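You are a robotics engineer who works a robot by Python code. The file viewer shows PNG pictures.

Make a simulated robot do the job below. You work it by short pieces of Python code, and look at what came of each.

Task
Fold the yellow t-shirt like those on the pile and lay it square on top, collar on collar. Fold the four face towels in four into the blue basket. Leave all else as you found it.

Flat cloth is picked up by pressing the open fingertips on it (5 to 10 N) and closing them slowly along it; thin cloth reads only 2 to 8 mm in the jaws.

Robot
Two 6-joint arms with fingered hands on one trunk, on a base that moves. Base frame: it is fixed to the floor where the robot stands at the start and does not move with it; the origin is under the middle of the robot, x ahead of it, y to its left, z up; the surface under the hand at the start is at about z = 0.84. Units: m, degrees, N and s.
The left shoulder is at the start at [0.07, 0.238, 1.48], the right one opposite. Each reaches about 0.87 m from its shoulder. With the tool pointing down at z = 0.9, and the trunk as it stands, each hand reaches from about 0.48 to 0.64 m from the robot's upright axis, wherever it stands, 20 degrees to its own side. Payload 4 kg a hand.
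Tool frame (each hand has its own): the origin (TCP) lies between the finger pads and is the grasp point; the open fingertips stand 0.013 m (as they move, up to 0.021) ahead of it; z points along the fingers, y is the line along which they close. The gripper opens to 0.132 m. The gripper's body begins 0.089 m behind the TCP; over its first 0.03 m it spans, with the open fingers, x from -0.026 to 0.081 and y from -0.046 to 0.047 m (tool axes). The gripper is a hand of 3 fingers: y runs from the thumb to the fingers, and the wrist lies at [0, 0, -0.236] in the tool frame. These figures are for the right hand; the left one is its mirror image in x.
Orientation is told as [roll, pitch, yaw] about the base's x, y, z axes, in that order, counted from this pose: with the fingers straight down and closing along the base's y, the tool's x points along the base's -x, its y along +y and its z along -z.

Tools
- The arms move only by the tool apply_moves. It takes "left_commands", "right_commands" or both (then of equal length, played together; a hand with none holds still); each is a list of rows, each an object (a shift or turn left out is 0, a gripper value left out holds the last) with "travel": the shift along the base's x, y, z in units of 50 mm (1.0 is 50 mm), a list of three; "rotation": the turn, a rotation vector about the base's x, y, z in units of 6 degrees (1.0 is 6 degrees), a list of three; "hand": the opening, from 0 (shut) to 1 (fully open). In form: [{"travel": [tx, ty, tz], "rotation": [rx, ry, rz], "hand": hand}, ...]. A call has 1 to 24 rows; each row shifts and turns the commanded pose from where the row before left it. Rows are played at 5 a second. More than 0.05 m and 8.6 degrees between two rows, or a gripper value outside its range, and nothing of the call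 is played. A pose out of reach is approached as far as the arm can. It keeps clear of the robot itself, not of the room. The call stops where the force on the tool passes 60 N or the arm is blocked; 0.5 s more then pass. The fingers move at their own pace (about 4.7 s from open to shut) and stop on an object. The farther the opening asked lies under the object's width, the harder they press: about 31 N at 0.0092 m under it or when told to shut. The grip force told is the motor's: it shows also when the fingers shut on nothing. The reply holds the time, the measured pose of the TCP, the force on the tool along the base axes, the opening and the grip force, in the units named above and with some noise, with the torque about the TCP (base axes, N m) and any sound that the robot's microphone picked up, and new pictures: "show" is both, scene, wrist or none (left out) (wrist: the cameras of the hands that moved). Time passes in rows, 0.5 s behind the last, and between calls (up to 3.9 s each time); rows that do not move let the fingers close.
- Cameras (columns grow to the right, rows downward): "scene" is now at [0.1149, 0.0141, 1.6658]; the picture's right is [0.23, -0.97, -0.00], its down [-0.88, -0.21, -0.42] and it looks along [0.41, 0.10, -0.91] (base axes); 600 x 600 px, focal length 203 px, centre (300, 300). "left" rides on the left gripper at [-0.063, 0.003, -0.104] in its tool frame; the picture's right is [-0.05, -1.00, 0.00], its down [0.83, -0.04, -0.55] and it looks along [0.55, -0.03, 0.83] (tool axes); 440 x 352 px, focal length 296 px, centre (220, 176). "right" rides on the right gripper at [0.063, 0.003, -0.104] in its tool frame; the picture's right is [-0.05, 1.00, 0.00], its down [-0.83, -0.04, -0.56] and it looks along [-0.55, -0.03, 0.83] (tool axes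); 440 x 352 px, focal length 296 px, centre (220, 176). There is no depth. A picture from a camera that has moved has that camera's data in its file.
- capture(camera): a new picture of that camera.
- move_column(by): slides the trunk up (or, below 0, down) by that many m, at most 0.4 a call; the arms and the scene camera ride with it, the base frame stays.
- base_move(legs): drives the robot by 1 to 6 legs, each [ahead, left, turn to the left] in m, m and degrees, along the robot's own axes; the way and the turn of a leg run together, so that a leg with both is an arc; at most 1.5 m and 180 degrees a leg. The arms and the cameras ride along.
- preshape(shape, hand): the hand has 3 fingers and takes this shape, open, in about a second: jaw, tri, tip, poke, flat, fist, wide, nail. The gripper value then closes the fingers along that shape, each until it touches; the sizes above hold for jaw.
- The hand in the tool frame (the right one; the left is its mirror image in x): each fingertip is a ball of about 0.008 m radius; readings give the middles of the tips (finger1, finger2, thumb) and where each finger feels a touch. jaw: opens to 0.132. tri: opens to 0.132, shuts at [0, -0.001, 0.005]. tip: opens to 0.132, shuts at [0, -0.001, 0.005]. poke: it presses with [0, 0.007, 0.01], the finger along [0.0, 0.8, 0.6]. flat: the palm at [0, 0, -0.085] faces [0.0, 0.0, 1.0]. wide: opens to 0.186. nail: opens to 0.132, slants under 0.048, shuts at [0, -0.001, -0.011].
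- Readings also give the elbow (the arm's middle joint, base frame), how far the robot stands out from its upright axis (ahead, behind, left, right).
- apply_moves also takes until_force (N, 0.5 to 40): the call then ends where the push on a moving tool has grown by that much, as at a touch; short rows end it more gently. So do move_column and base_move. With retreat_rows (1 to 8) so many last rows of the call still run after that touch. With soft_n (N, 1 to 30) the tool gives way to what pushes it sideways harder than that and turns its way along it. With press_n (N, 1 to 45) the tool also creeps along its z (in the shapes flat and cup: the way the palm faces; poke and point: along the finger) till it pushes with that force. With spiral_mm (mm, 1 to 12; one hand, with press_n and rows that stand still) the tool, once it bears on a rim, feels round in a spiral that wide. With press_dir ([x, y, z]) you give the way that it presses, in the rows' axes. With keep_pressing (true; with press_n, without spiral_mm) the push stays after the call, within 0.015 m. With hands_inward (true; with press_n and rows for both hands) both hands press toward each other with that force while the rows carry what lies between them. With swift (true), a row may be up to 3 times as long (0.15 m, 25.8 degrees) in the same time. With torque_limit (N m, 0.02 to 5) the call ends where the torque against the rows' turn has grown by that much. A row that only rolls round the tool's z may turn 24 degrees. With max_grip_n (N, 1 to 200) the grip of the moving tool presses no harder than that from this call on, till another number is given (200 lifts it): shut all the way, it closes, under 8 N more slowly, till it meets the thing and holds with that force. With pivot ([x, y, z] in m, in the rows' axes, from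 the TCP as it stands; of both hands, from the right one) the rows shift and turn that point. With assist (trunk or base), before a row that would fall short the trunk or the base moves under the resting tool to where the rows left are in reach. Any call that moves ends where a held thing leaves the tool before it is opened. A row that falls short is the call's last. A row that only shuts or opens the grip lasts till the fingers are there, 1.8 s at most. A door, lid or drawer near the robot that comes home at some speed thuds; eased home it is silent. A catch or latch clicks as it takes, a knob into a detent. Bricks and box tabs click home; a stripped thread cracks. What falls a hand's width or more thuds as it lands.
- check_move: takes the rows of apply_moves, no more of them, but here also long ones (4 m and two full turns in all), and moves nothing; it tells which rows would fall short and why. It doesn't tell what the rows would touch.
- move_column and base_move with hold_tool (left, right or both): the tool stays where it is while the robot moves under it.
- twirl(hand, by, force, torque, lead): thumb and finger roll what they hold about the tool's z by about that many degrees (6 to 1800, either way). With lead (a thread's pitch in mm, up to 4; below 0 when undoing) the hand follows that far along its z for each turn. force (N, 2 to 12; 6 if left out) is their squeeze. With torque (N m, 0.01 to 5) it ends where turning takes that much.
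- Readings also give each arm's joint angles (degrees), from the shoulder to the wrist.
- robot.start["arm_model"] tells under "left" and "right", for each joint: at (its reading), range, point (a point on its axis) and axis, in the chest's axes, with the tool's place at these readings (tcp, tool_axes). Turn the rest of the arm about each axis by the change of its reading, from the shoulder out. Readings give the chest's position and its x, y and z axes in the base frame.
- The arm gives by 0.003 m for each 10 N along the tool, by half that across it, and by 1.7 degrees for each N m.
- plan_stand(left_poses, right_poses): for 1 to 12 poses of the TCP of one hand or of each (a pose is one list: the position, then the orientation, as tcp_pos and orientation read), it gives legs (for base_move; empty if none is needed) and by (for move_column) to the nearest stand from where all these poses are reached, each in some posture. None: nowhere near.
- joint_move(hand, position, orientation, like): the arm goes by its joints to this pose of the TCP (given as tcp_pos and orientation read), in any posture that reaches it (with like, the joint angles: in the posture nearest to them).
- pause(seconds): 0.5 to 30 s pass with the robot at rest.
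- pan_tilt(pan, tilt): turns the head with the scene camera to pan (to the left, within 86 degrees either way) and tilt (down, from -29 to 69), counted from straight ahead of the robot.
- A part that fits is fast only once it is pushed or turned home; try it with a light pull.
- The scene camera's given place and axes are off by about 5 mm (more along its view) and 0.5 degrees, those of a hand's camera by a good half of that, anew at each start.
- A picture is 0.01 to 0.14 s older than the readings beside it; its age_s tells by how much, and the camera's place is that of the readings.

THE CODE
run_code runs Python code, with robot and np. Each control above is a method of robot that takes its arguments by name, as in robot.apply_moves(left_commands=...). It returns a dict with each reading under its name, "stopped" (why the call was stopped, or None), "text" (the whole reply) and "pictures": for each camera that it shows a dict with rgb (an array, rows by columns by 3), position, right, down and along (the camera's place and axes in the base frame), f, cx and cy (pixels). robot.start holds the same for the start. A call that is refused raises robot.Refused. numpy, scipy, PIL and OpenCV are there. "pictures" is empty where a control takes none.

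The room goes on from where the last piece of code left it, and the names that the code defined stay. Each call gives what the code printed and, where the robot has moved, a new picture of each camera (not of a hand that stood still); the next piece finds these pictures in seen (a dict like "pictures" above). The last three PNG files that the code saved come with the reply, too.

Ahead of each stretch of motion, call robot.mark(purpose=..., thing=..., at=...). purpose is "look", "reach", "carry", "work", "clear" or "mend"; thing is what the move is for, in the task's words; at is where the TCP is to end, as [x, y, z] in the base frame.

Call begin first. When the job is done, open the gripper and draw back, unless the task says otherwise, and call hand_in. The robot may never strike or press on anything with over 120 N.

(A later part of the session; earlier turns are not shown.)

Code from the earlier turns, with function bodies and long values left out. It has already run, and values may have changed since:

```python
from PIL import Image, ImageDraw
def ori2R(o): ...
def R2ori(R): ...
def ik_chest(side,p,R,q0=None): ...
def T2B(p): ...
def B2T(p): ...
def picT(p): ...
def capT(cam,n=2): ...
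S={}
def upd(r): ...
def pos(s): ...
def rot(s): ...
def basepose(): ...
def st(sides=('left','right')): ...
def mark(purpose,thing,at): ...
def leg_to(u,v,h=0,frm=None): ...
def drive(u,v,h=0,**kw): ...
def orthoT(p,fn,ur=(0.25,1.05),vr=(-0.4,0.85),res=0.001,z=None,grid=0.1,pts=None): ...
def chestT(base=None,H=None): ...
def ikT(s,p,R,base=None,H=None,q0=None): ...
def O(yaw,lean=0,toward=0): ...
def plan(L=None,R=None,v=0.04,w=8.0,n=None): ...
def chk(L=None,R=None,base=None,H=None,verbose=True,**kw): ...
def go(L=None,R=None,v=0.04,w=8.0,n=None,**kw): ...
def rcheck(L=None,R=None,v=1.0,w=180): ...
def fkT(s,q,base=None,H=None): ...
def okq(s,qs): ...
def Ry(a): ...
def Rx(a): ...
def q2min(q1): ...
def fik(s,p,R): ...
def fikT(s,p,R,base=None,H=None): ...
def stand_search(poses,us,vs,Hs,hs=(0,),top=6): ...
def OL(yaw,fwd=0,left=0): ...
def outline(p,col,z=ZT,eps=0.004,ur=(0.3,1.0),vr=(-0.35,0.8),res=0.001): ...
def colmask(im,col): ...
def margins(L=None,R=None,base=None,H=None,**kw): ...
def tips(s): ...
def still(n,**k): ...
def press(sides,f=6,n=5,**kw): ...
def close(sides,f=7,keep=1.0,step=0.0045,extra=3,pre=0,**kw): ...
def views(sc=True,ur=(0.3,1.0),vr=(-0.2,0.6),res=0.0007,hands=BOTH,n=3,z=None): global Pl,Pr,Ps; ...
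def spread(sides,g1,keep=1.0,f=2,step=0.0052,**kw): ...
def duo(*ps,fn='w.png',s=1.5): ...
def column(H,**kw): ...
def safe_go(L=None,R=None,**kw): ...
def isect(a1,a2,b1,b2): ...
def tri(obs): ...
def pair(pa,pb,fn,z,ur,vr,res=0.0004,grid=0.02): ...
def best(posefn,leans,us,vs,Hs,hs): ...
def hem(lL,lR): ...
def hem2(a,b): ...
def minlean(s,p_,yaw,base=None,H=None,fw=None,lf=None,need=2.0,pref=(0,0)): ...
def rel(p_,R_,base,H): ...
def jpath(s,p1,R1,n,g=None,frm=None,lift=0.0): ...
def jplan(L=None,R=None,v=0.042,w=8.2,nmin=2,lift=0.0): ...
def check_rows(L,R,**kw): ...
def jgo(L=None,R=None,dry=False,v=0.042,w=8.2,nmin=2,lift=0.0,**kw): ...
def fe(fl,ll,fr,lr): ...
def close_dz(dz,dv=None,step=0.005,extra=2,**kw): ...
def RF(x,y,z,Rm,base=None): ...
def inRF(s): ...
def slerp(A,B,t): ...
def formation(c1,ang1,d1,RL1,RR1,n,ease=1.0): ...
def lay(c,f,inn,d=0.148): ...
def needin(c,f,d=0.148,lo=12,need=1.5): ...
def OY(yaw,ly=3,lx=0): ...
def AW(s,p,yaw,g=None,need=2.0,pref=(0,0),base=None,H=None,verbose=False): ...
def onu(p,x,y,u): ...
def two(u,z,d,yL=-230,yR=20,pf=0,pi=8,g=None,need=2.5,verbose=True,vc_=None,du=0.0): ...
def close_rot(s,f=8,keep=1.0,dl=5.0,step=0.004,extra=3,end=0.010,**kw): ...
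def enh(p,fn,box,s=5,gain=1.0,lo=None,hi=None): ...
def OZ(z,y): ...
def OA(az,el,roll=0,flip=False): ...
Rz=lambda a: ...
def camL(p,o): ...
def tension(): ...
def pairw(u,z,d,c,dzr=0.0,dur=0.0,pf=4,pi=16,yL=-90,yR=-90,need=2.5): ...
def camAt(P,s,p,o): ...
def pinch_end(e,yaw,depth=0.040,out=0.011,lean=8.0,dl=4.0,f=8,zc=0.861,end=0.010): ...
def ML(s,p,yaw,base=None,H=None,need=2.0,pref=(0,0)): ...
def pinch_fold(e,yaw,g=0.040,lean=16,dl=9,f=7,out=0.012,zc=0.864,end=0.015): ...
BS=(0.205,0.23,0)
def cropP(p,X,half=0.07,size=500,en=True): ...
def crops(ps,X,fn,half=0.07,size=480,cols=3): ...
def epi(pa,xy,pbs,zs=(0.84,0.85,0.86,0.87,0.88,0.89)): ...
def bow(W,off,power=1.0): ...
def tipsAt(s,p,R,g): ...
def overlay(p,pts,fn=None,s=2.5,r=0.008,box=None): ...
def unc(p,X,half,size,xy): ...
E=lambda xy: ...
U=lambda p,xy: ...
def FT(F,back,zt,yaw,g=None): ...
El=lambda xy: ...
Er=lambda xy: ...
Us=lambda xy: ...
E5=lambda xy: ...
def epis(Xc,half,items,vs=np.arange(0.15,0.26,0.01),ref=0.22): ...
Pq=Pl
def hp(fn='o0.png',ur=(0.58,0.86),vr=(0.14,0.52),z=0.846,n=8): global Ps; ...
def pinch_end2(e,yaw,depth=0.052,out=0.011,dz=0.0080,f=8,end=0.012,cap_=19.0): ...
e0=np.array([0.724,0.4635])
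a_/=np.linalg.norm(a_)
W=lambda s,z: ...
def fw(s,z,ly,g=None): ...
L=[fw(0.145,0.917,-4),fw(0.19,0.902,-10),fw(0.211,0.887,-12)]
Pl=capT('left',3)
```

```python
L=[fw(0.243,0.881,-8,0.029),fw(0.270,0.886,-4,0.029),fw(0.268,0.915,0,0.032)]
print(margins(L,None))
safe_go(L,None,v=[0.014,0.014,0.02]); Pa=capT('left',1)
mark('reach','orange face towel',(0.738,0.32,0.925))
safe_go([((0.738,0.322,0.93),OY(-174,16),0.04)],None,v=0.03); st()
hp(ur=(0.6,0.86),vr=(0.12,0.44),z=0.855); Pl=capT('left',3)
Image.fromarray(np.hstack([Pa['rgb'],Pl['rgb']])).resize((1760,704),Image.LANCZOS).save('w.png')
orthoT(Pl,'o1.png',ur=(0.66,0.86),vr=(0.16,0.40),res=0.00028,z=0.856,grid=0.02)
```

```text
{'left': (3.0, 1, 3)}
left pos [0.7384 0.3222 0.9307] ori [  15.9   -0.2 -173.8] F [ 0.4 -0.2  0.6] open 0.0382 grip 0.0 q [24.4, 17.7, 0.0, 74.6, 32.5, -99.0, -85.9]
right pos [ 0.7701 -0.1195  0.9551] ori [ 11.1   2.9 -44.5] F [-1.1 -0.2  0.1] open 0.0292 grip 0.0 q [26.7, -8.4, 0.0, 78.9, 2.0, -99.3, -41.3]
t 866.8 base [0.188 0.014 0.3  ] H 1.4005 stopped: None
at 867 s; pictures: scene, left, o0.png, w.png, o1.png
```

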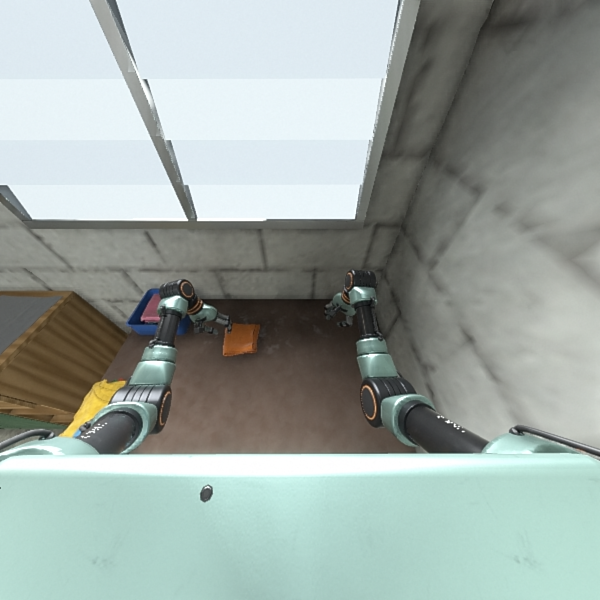

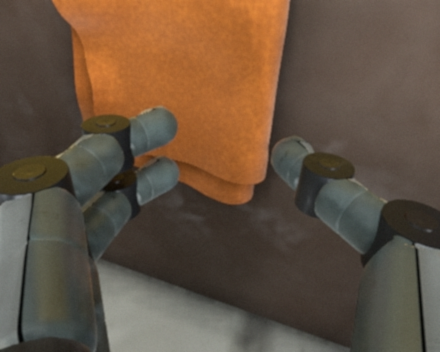

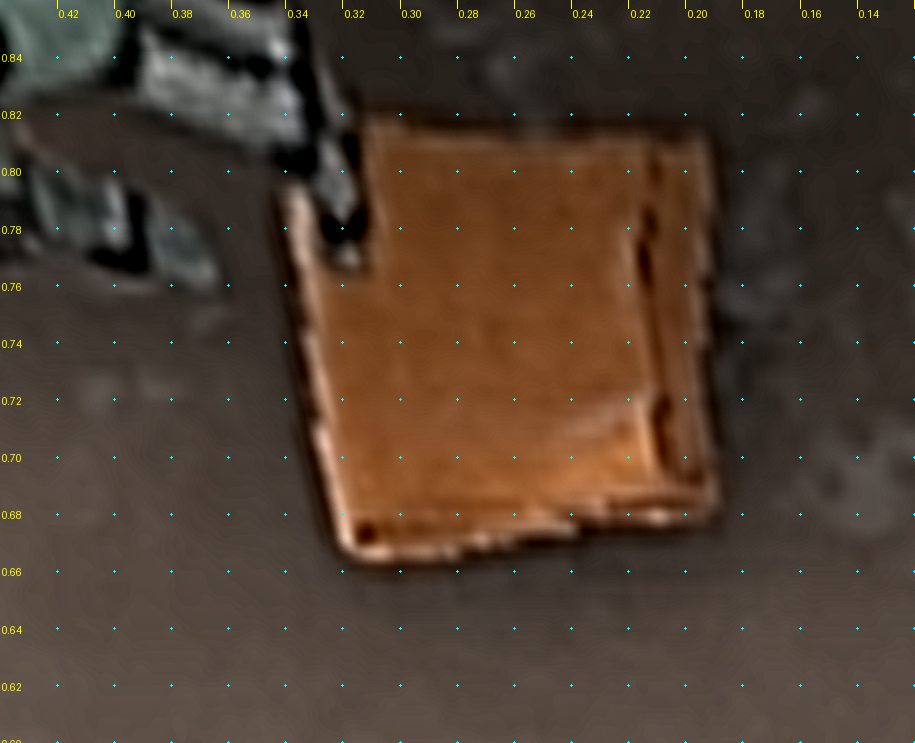

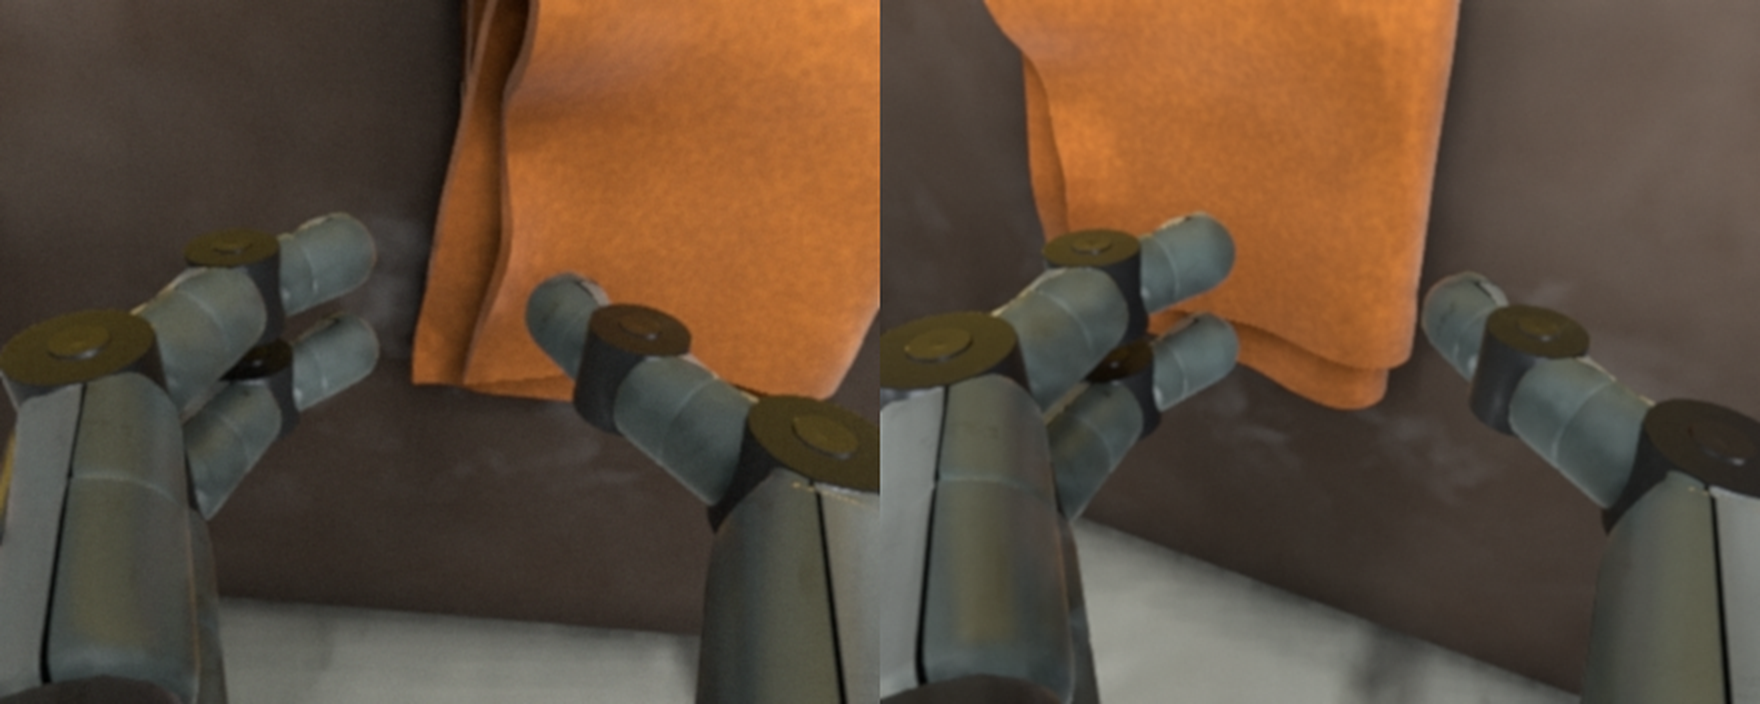

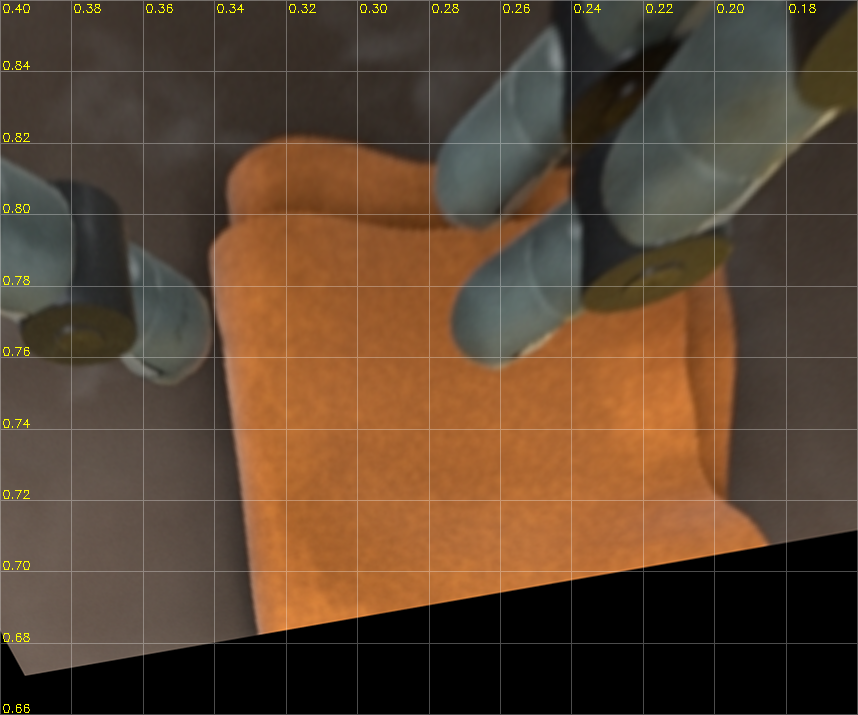

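```python
mark('reach','orange face towel',(0.739,0.32,0.858))
P1=pinch_fold((0.737,0.335),-173)
P2=capT('left',2)
Image.fromarray(np.hstack([P1['rgb'],P2['rgb']])).resize((1760,704),Image.LANCZOS).save('w.png')
```

```text
pressed [[0.7298, 0.2917, 0.865], [0.7541, 0.2948, 0.8649], [0.7358, 0.3478, 0.8504]] [-0.5  1.5  5.4]
closed [[0.7299, 0.2953, 0.8625], [0.7542, 0.2985, 0.861], [0.7394, 0.3166, 0.8572]] 0.0154 30.5
at 872 s; pictures: scene, left, w.png
```

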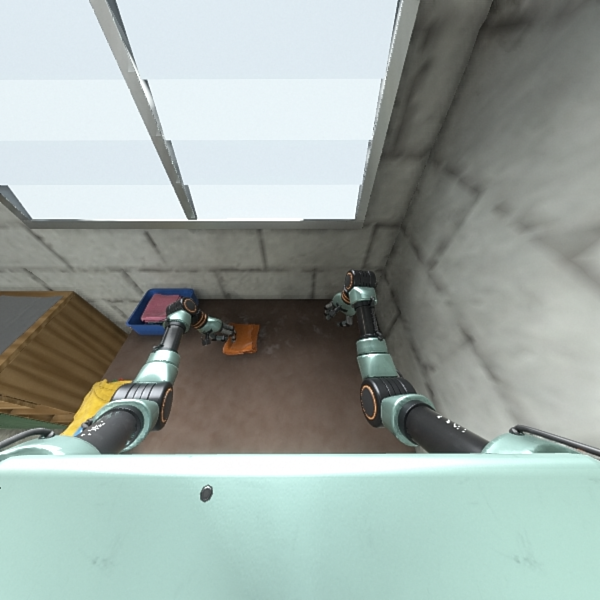

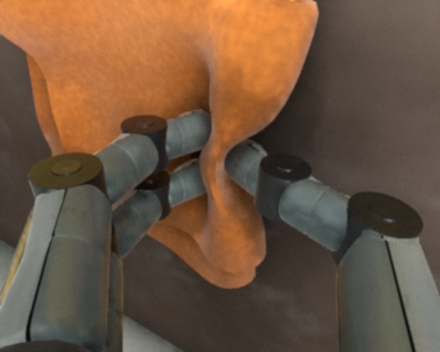

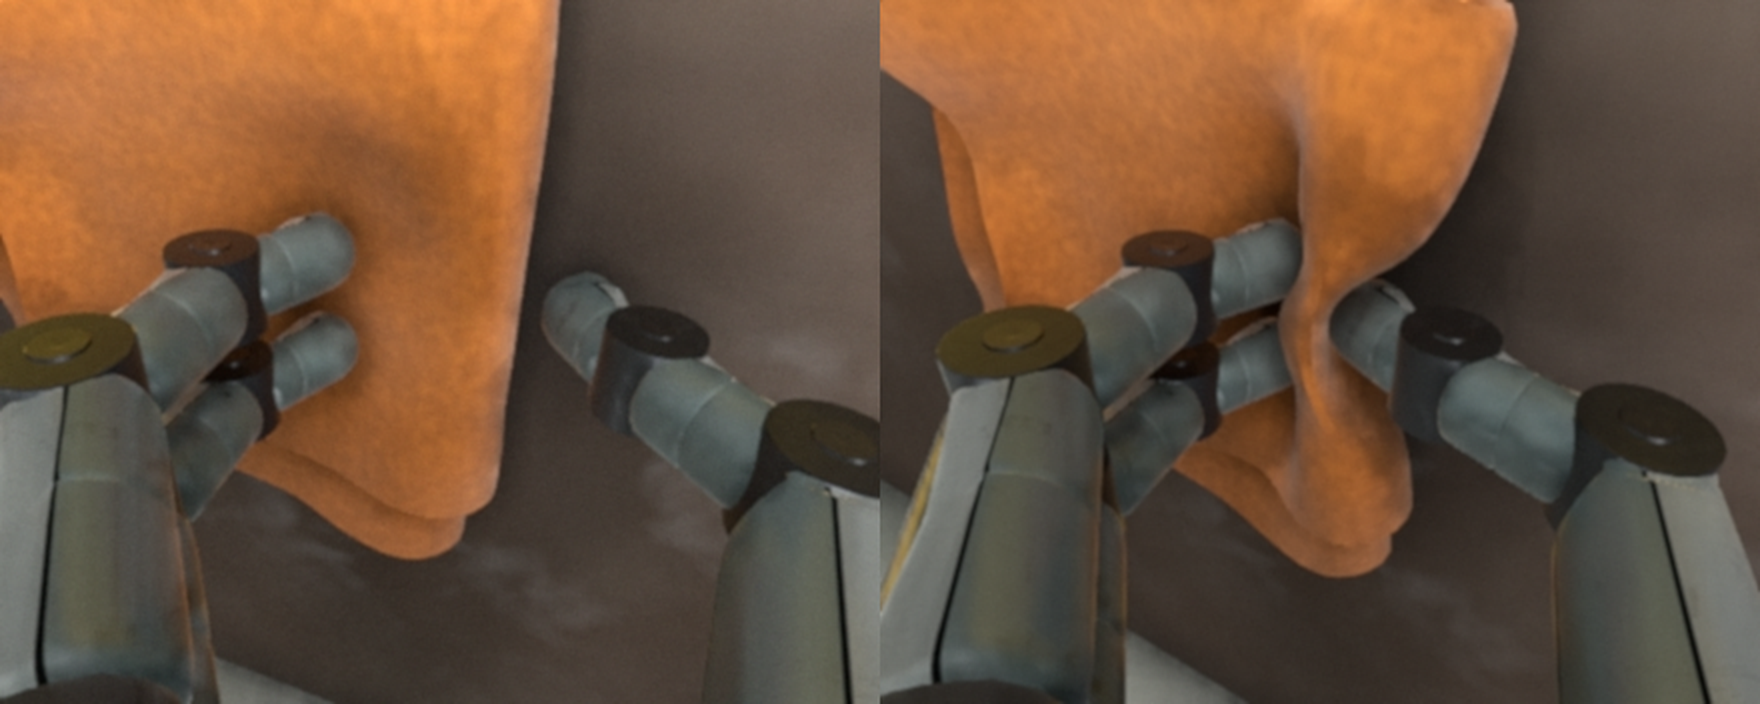

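```python
mark('carry','orange face towel',(0.868,0.662,0.94))
p_,R_=rel((0.865,0.465,1.005),OL(-180,4,-14),BS,1.40); print(p_.round(3))
L=[((0.742,0.305,0.90),OY(-173,22),None),((0.775,0.285,0.965),OY(-176,18),None),(p_,R_,None)]
print(margins(L,None)); safe_go(L,None,v=[0.016,0.025,0.03]); print(S['left_opening'])
r=drive(*BS); st()
Ps=capT('scene',6); Pl=capT('left',2)
Image.fromarray(Pl['rgb']).resize((880,704),Image.LANCZOS).save('w.png')
Image.fromarray(cropP(Ps,np.array([0.86,0.55,0.92]),0.25,900)).save('o0.png')
```

```text
[0.848 0.252 1.006]
{'left': (13.4, 5, 6)}
0.0143
left pos [0.8662 0.4613 1.0036] ori [  14.1    4.  -179.6] F [0.3 0.4 0.8] open 0.0143 grip 31.2 q [46.3, 5.7, 0.0, 54.9, 18.4, -97.6, -91.0]
right pos [0.7872 0.0922 0.9553] ori [ 11.1   2.8 -44.7] F [-0.5 -0.4  0.1] open 0.0292 grip 0.0 q [26.7, -8.5, 0.0, 79.1, 2.0, -99.4, -41.3]
t 877.1 base [0.21  0.229 0.1  ] H 1.4005 stopped: None
at 879 s; pictures: scene, right, left, w.png, o0.png
```

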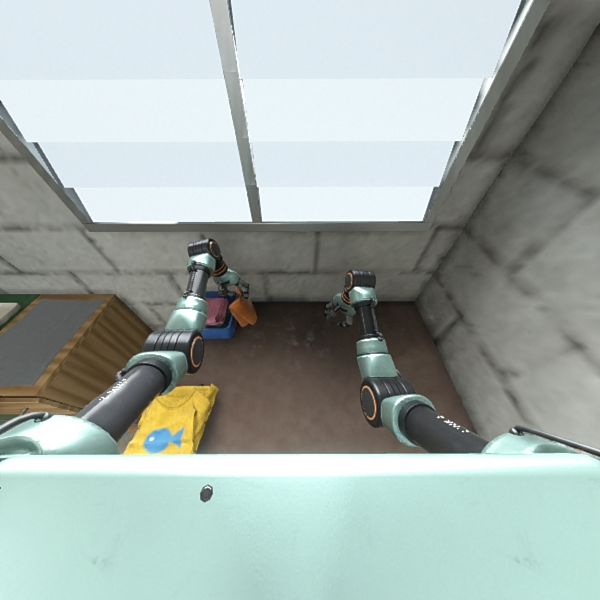

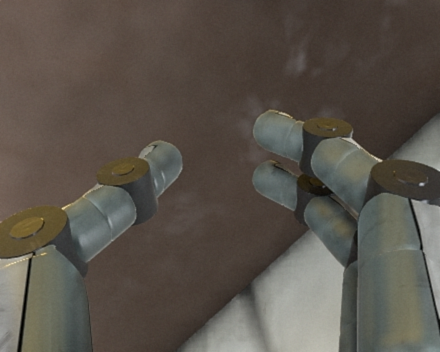

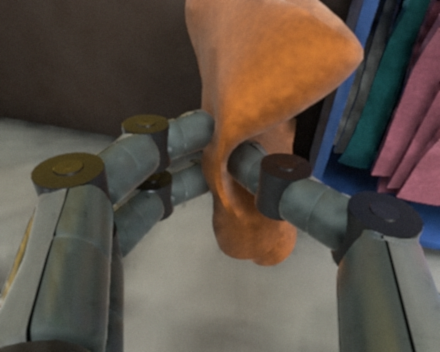

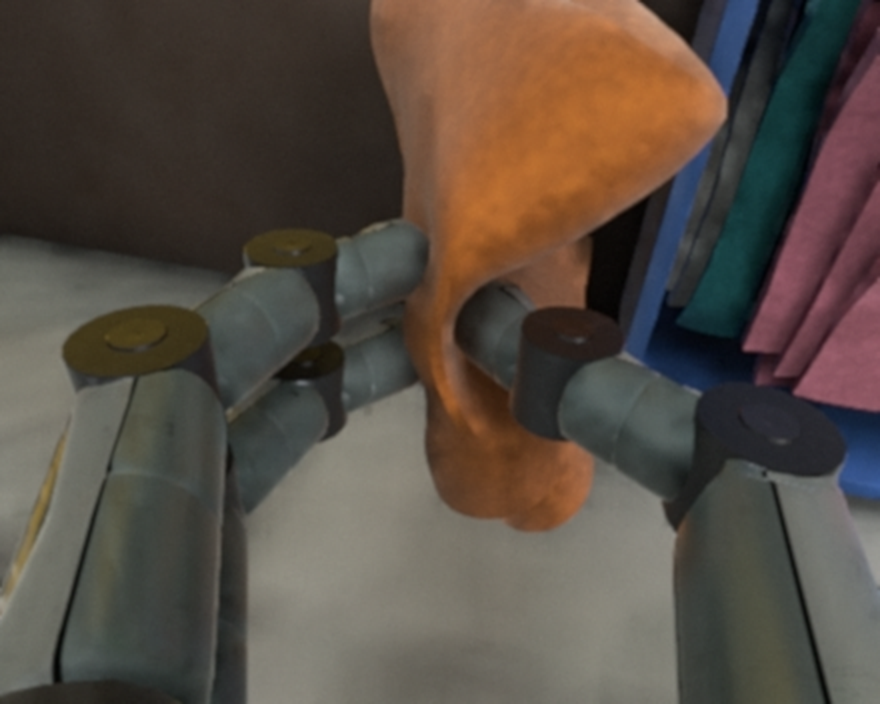

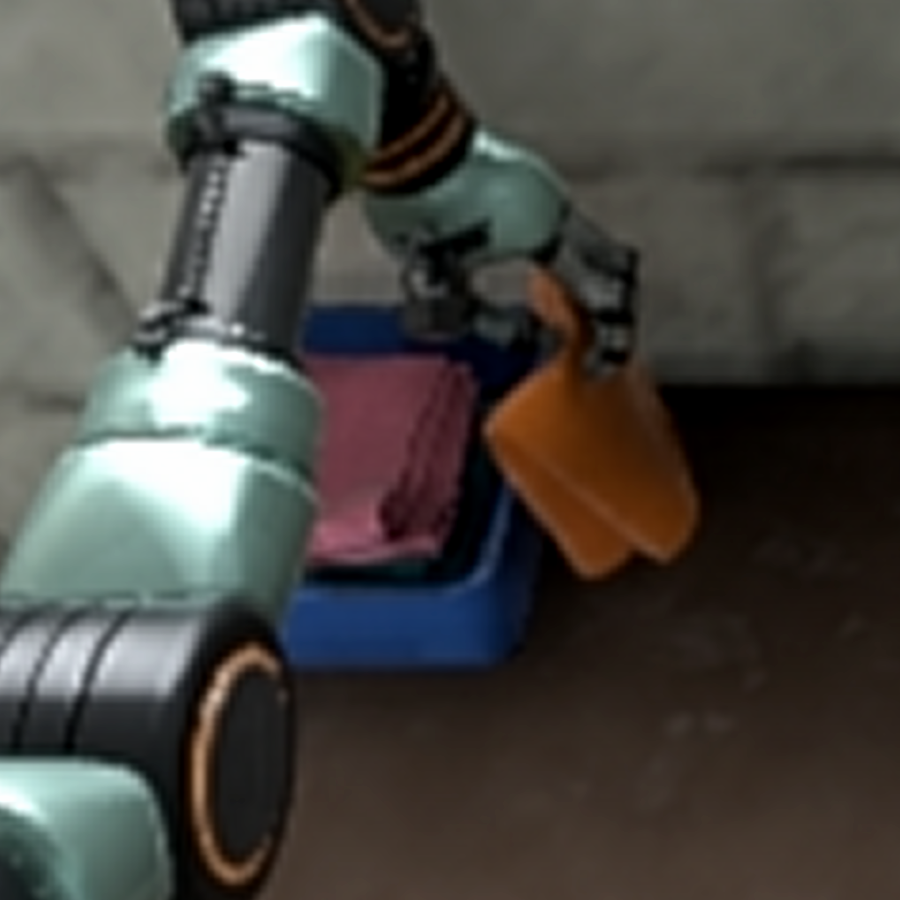

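```python
L=[((0.865,0.51,0.992),OL(-180,4,-14),None),((0.866,0.575,0.982),OL(-180,4,-12),None),((0.866,0.632,0.967),OL(-180,6,-2),None),((0.866,0.655,0.952),OL(-180,8,5),None)]
print(margins(L,None)); safe_go(L,None,v=[0.025,0.025,0.02,0.014]); st()
Ps=capT('scene',6); Pl=capT('left',3)
Image.fromarray(Pl['rgb']).resize((880,704),Image.LANCZOS).save('w.png')
Image.fromarray(cropP(Ps,np.array([0.86,0.6,0.92]),0.2,900)).save('o0.png')
orthoT(Pl,'o1.png',ur=(0.74,0.99),vr=(0.48,0.76),res=0.0003,z=0.92,grid=0.02)
```

```text
{'left': (8.9, 5, 7)}
left pos [0.866  0.6542 0.9522] ori [ -4.9   8.2 179.8] F [ 0.5 -0.1  0.6] open 0.0131 grip 30.8 q [46.0, 17.2, 0.0, 44.1, 8.7, -82.1, -101.8]
right pos [0.7868 0.092  0.9552] ori [ 11.1   2.8 -44.7] F [-0.8 -0.4  0.4] open 0.0292 grip 0.1 q [26.7, -8.5, 0.0, 79.1, 2.0, -99.4, -41.3]
t 882.4 base [0.21  0.229 0.1  ] H 1.4005 stopped: None
at 882 s; pictures: scene, left, w.png, o0.png, o1.png
```

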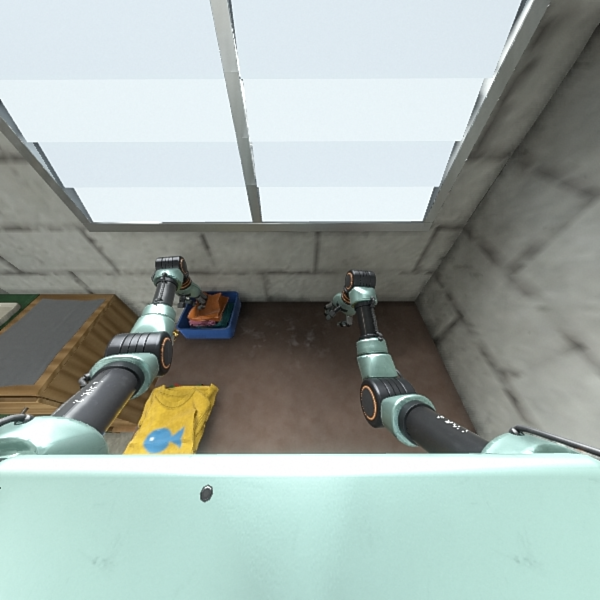

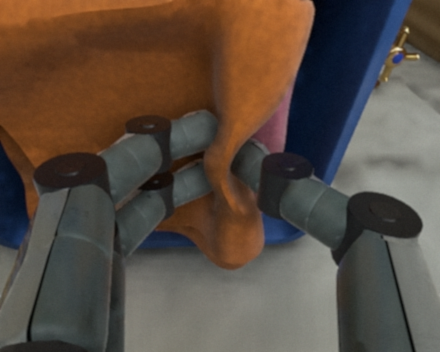

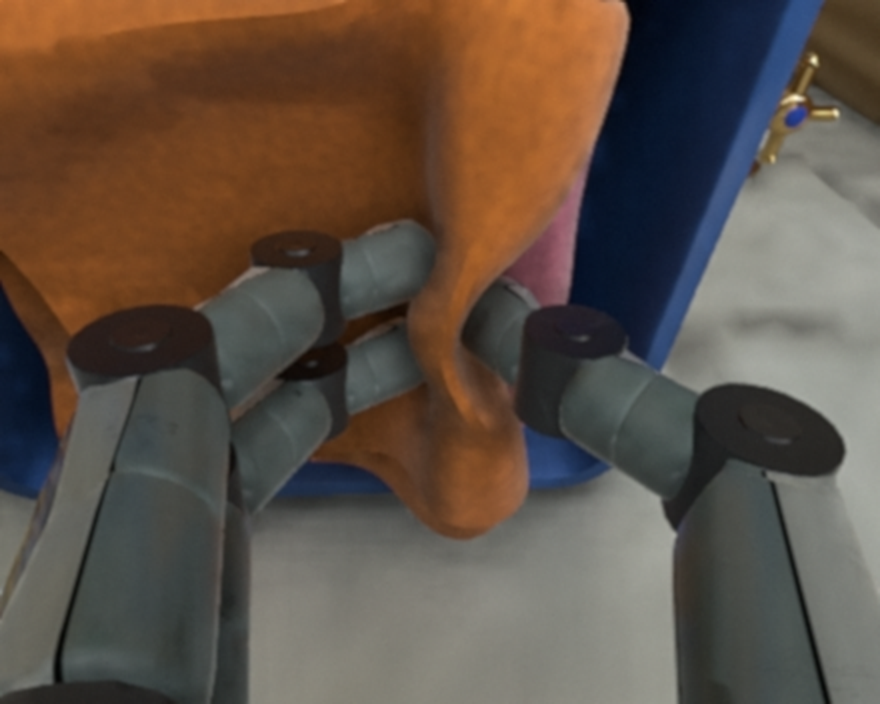

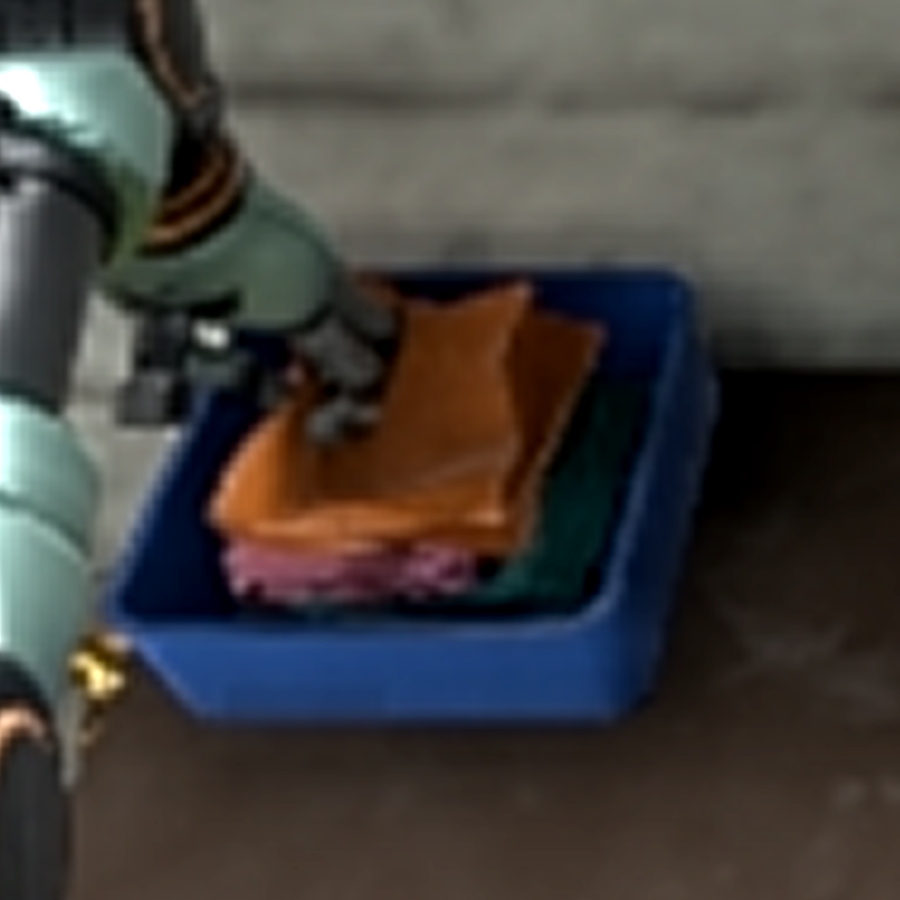

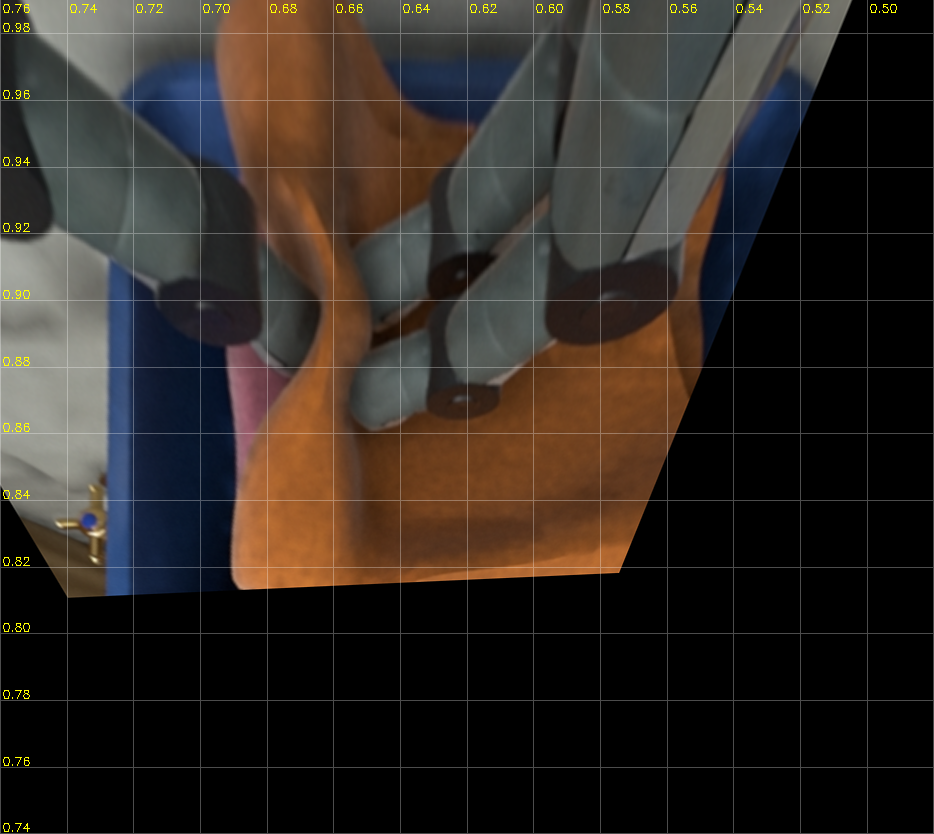

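```python
safe_go([((0.862,0.655,0.936),OL(-180,8,7),None)],None,v=0.008,until_force=4); st()
z_=pos('left')[2]; Pa=capT('left',1)
mark('clear','orange face towel',(0.76,0.50,1.05))
safe_go([((0.862,0.662,z_+0.003),OL(-180,8,7),0.029)],None,n=4); Pb=capT('left',1)
L=[((0.860,0.662,z_+0.035),OL(-180,7,4),0.034),((0.835,0.635,1.025),OL(-178,6,0),0.04)]
safe_go(L,None,v=[0.016,0.028]); st()
Ps=capT('scene',6); Pl=capT('left',3)
Image.fromarray(np.hstack([Pa['rgb'],Pb['rgb'],Pl['rgb']])).resize((1650,440),Image.LANCZOS).save('w.png')
Image.fromarray(cropP(Ps,np.array([0.86,0.6,0.92]),0.2,900)).save('o0.png')
orthoT(Pl,'o1.png',ur=(0.74,0.99),vr=(0.48,0.76),res=0.0003,z=0.925,grid=0.02)
```

```text
left pos [0.8611 0.6551 0.9359] ori [ -7.2   8.  179.5] F [0.8 0.6 1.2] open 0.0129 grip 30.9 q [44.6, 16.3, 0.0, 43.8, 6.1, -80.1, -101.1]
right pos [0.7868 0.0919 0.9552] ori [ 11.1   2.8 -44.7] F [-0.8 -0.3  0.4] open 0.0292 grip 0.1 q [26.7, -8.5, 0.0, 79.1, 2.0, -99.4, -41.3]
t 883.5 base [0.21  0.229 0.1  ] H 1.4005 stopped: None
left pos [0.8345 0.6355 1.0246] ori [   0.4    5.8 -178. ] F [0.5 0.5 0.7] open 0.0398 grip 0.1 q [41.8, 20.5, 0.0, 64.2, 16.9, -101.3, -96.8]
right pos [0.7869 0.092  0.9554] ori [ 11.1   2.8 -44.7] F [-0.8 -0.5  0.4] open 0.0292 grip 0.1 q [26.7, -8.4, 0.0, 79.1, 2.0, -99.4, -41.3]
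t 887.0 base [0.21  0.229 0.1  ] H 1.4005 stopped: None
at 887 s; pictures: scene, left, w.png, o0.png, o1.png
```

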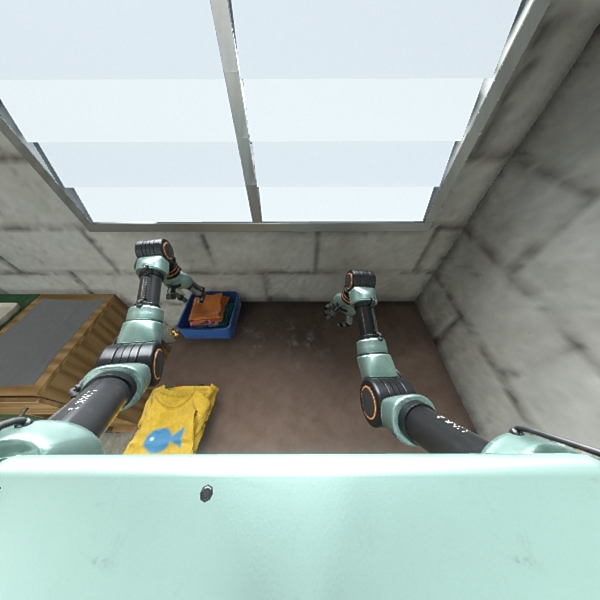

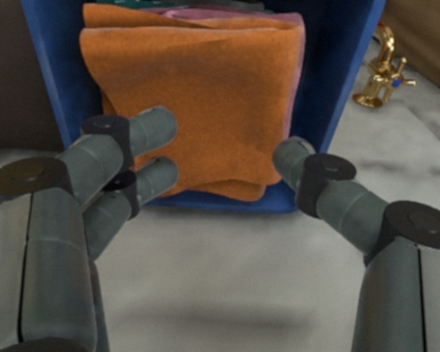

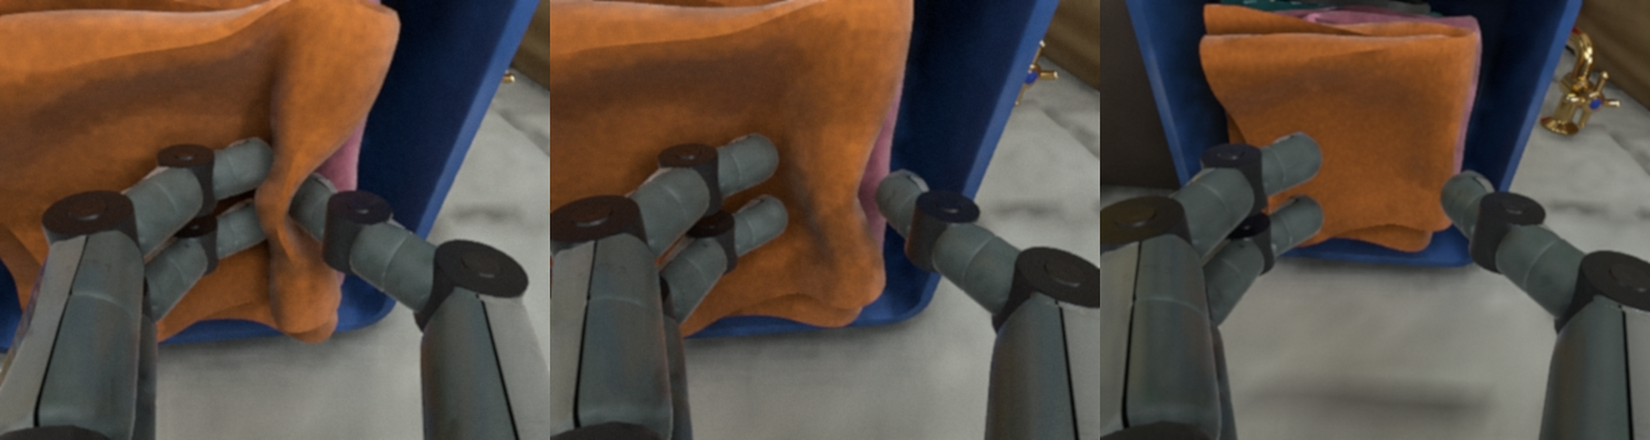

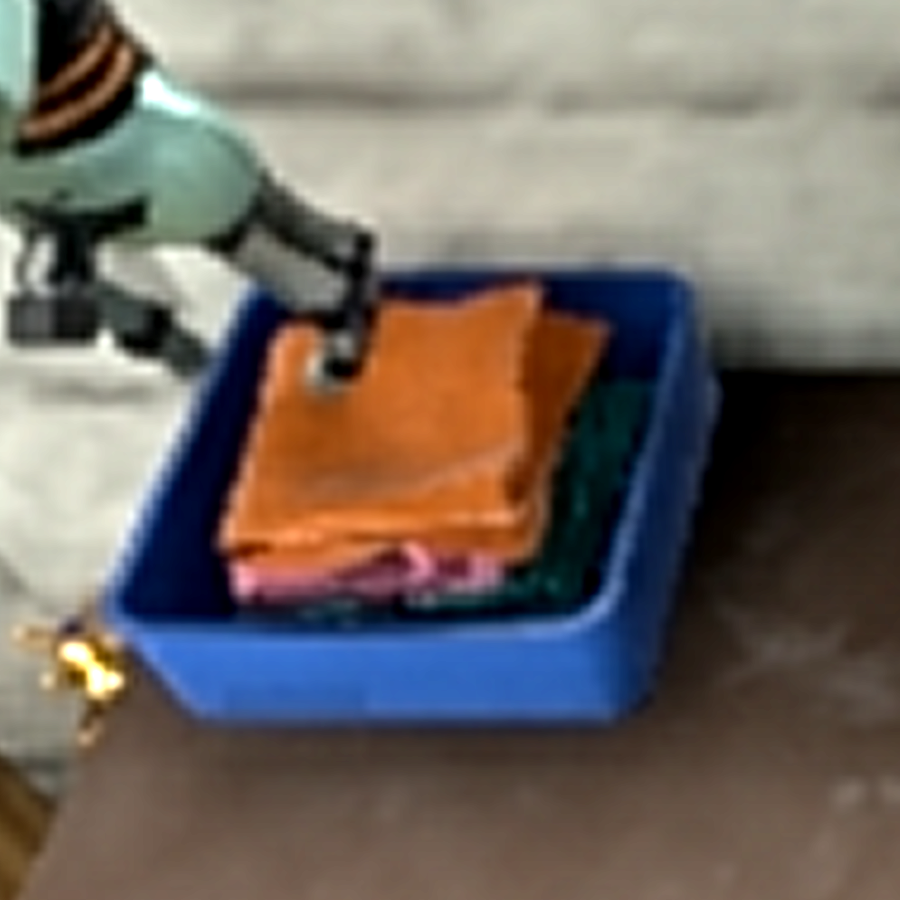

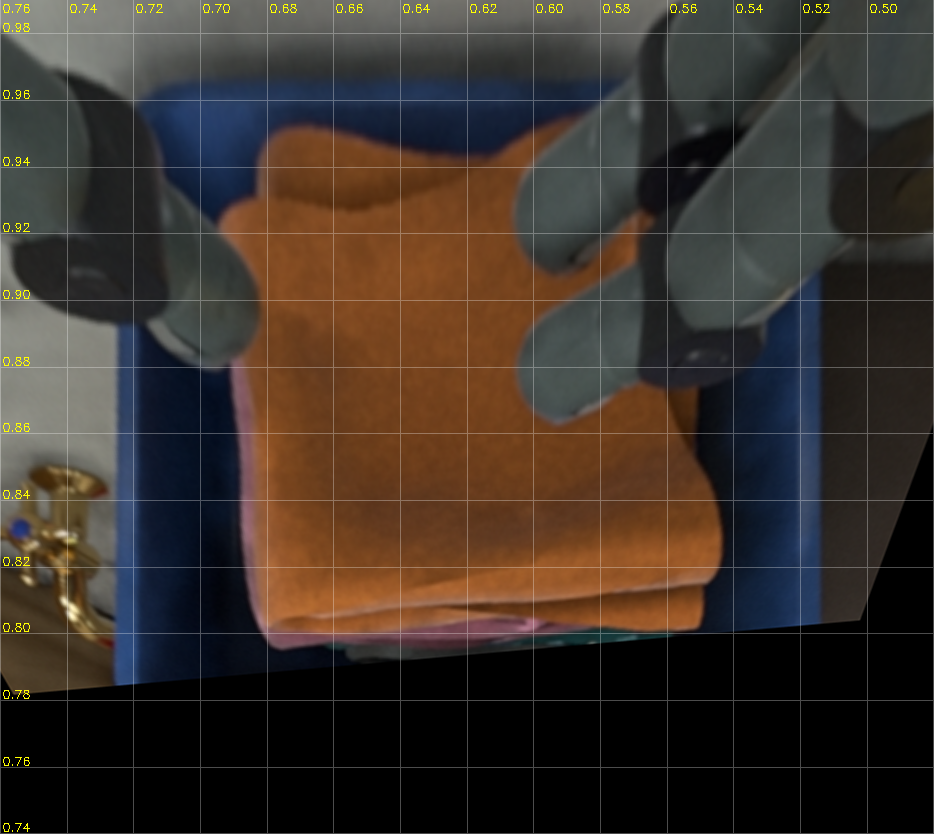

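```python
mark('clear','face towels',(0.70,0.47,1.07))
Lw=AW('left',(0.70,0.47,1.07),-150,0.10,pref=(12,0),need=4,verbose=True)
Rw=AW('right',(0.72,0.02,1.06),-45,0.10,pref=(12,4),need=4,verbose=True)
print(margins([Lw],[Rw]))
safe_go([Lw],[Rw],n=11); st()
Ps=capT('scene',10); Pl=capT('left',3)
Image.fromarray(Pl['rgb']).resize((1100,880),Image.LANCZOS).save('w.png')
Image.fromarray(np.hstack([cropP(Ps,np.array([0.86,0.61,0.92]),0.17,800),cropP(Ps,np.array([0.47,0.625,0.88]),0.2,800)])).save('o0.png')
```

```text
left [0.7  0.47 1.07] -150 22 -6
right [0.72 0.02 1.06] -45 20 6
{'left': (4.6, 5, 6), 'right': (2.5, 1, 6)}
left pos [0.7007 0.4699 1.0703] ori [  16.6   15.9 -147.9] F [0.5 0.5 0.6] open 0.0975 grip 0.1 q [9.5, 9.7, 0.0, 124.4, 16.4, -110.5, -50.9]
right pos [0.7204 0.021  1.0595] ori [ 18.5  -9.6 -46.4] F [-1.6 -0.1  0.1] open 0.0984 grip 0.2 q [13.2, -1.6, 0.0, 118.1, 4.7, -111.3, -42.7]
t 890.4 base [0.21  0.229 0.1  ] H 1.4005 stopped: None
at 890 s; pictures: scene, right, left, w.png, o0.png
```

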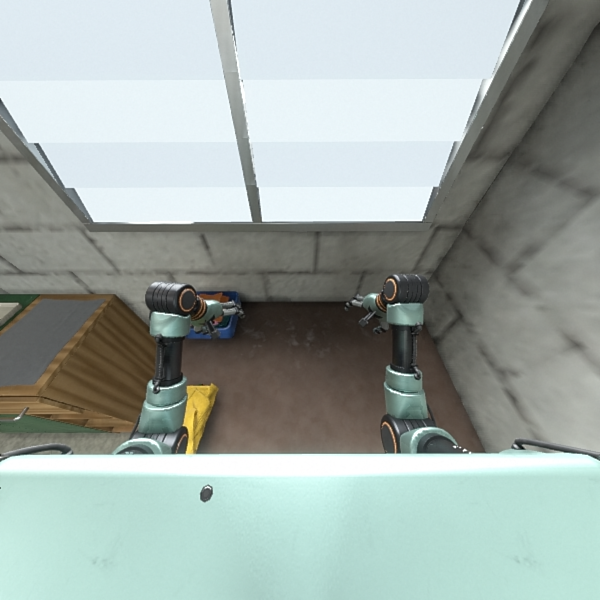

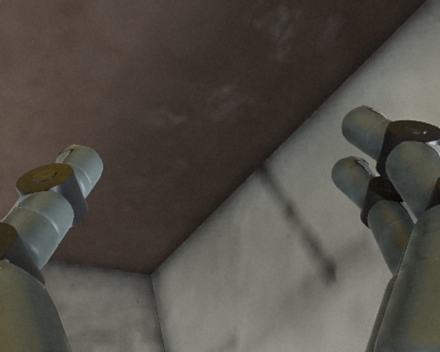

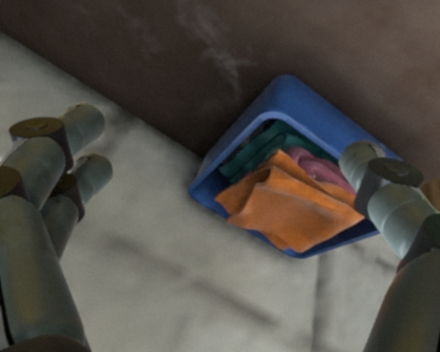

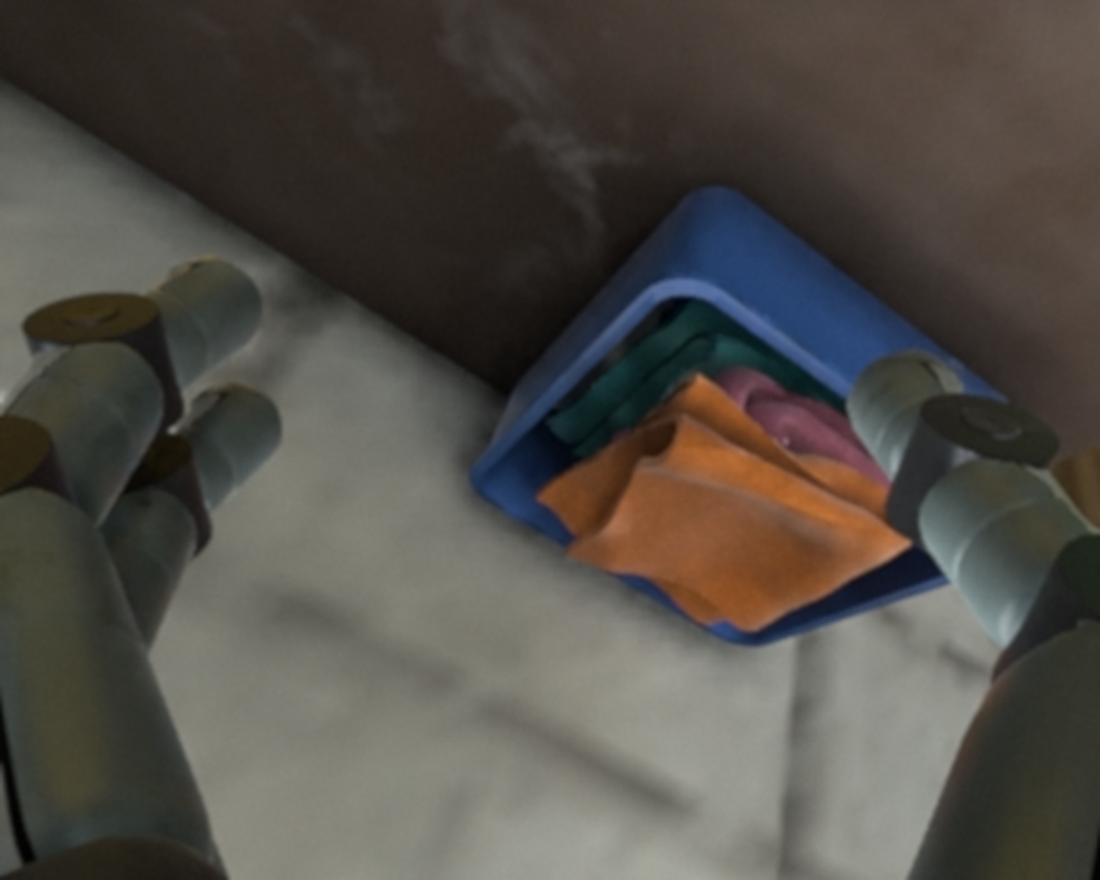

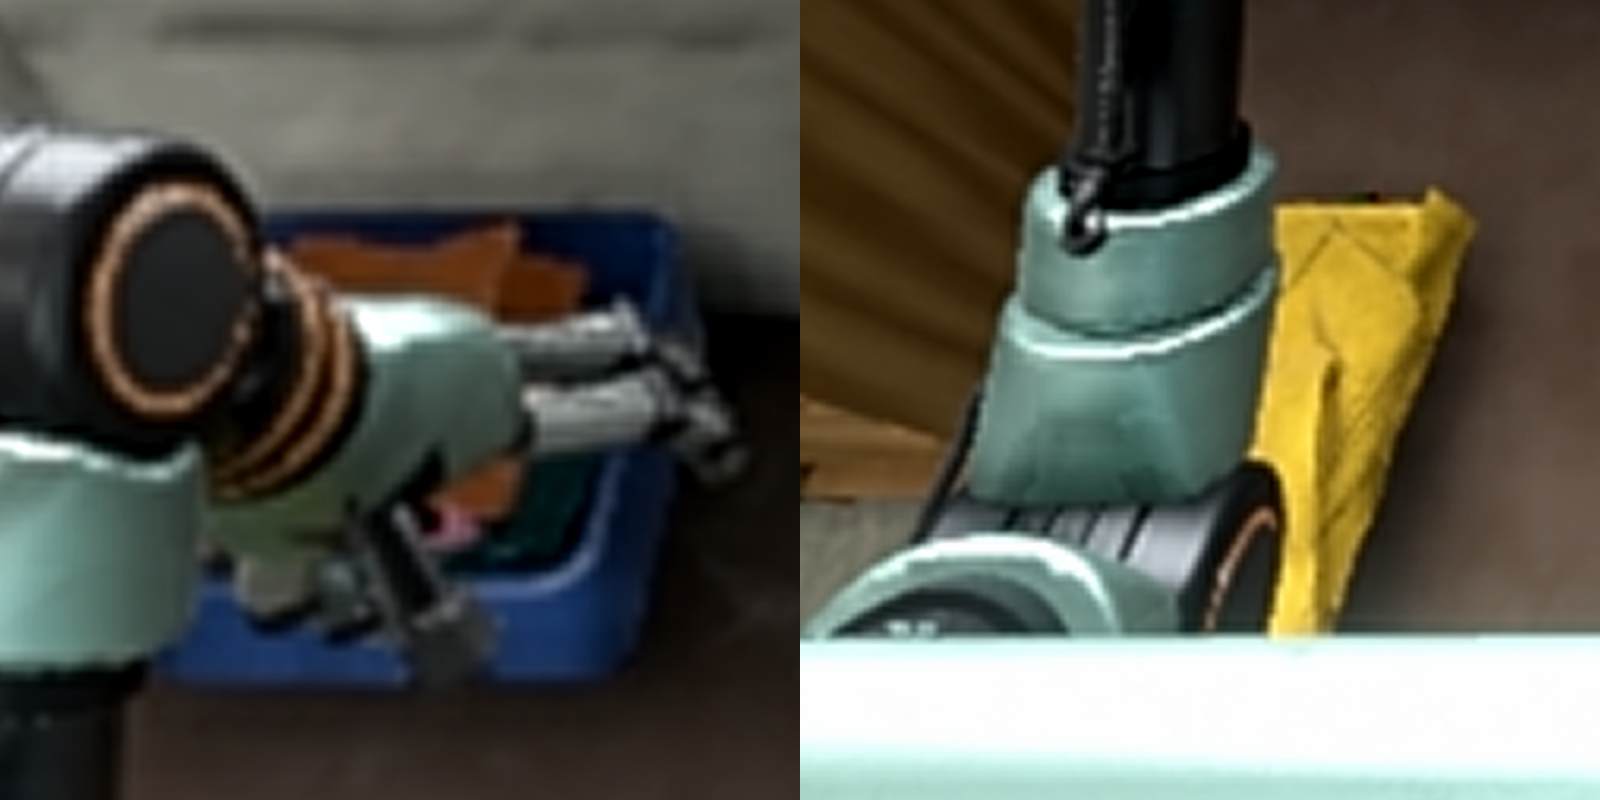

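```python
Pl=capT('left',10)
def zoom(P,box,s,gam=0.7):
    a=P['rgb'][box[1]:box[3],box[0]:box[2]].astype(float)/255
    a=np.clip(a**gam,0,1)
    im=Image.fromarray((a*255).astype(np.uint8)).resize(((box[2]-box[0])*s,(box[3]-box[1])*s),Image.BICUBIC)
    from PIL import ImageFilter
    return im.filter(ImageFilter.UnsharpMask(s*1.2,110,0))
zoom(Pl,(185,100,385,265),7).save('w.png')
orthoT(Pl,'o1.png',ur=(0.74,0.99),vr=(0.48,0.76),res=0.0003,z=0.905,grid=0.02)
orthoT(Pq,'o0.png',ur=(0.74,0.99),vr=(0.48,0.76),res=0.0003,z=0.905,grid=0.02)
print(Pl['position'],Pq['position'])
```

```text
[0.61280289 0.44545287 1.1505    ] [0.71548997 0.40430856 1.0405    ]
at 890 s; pictures: w.png, o1.png, o0.png
```

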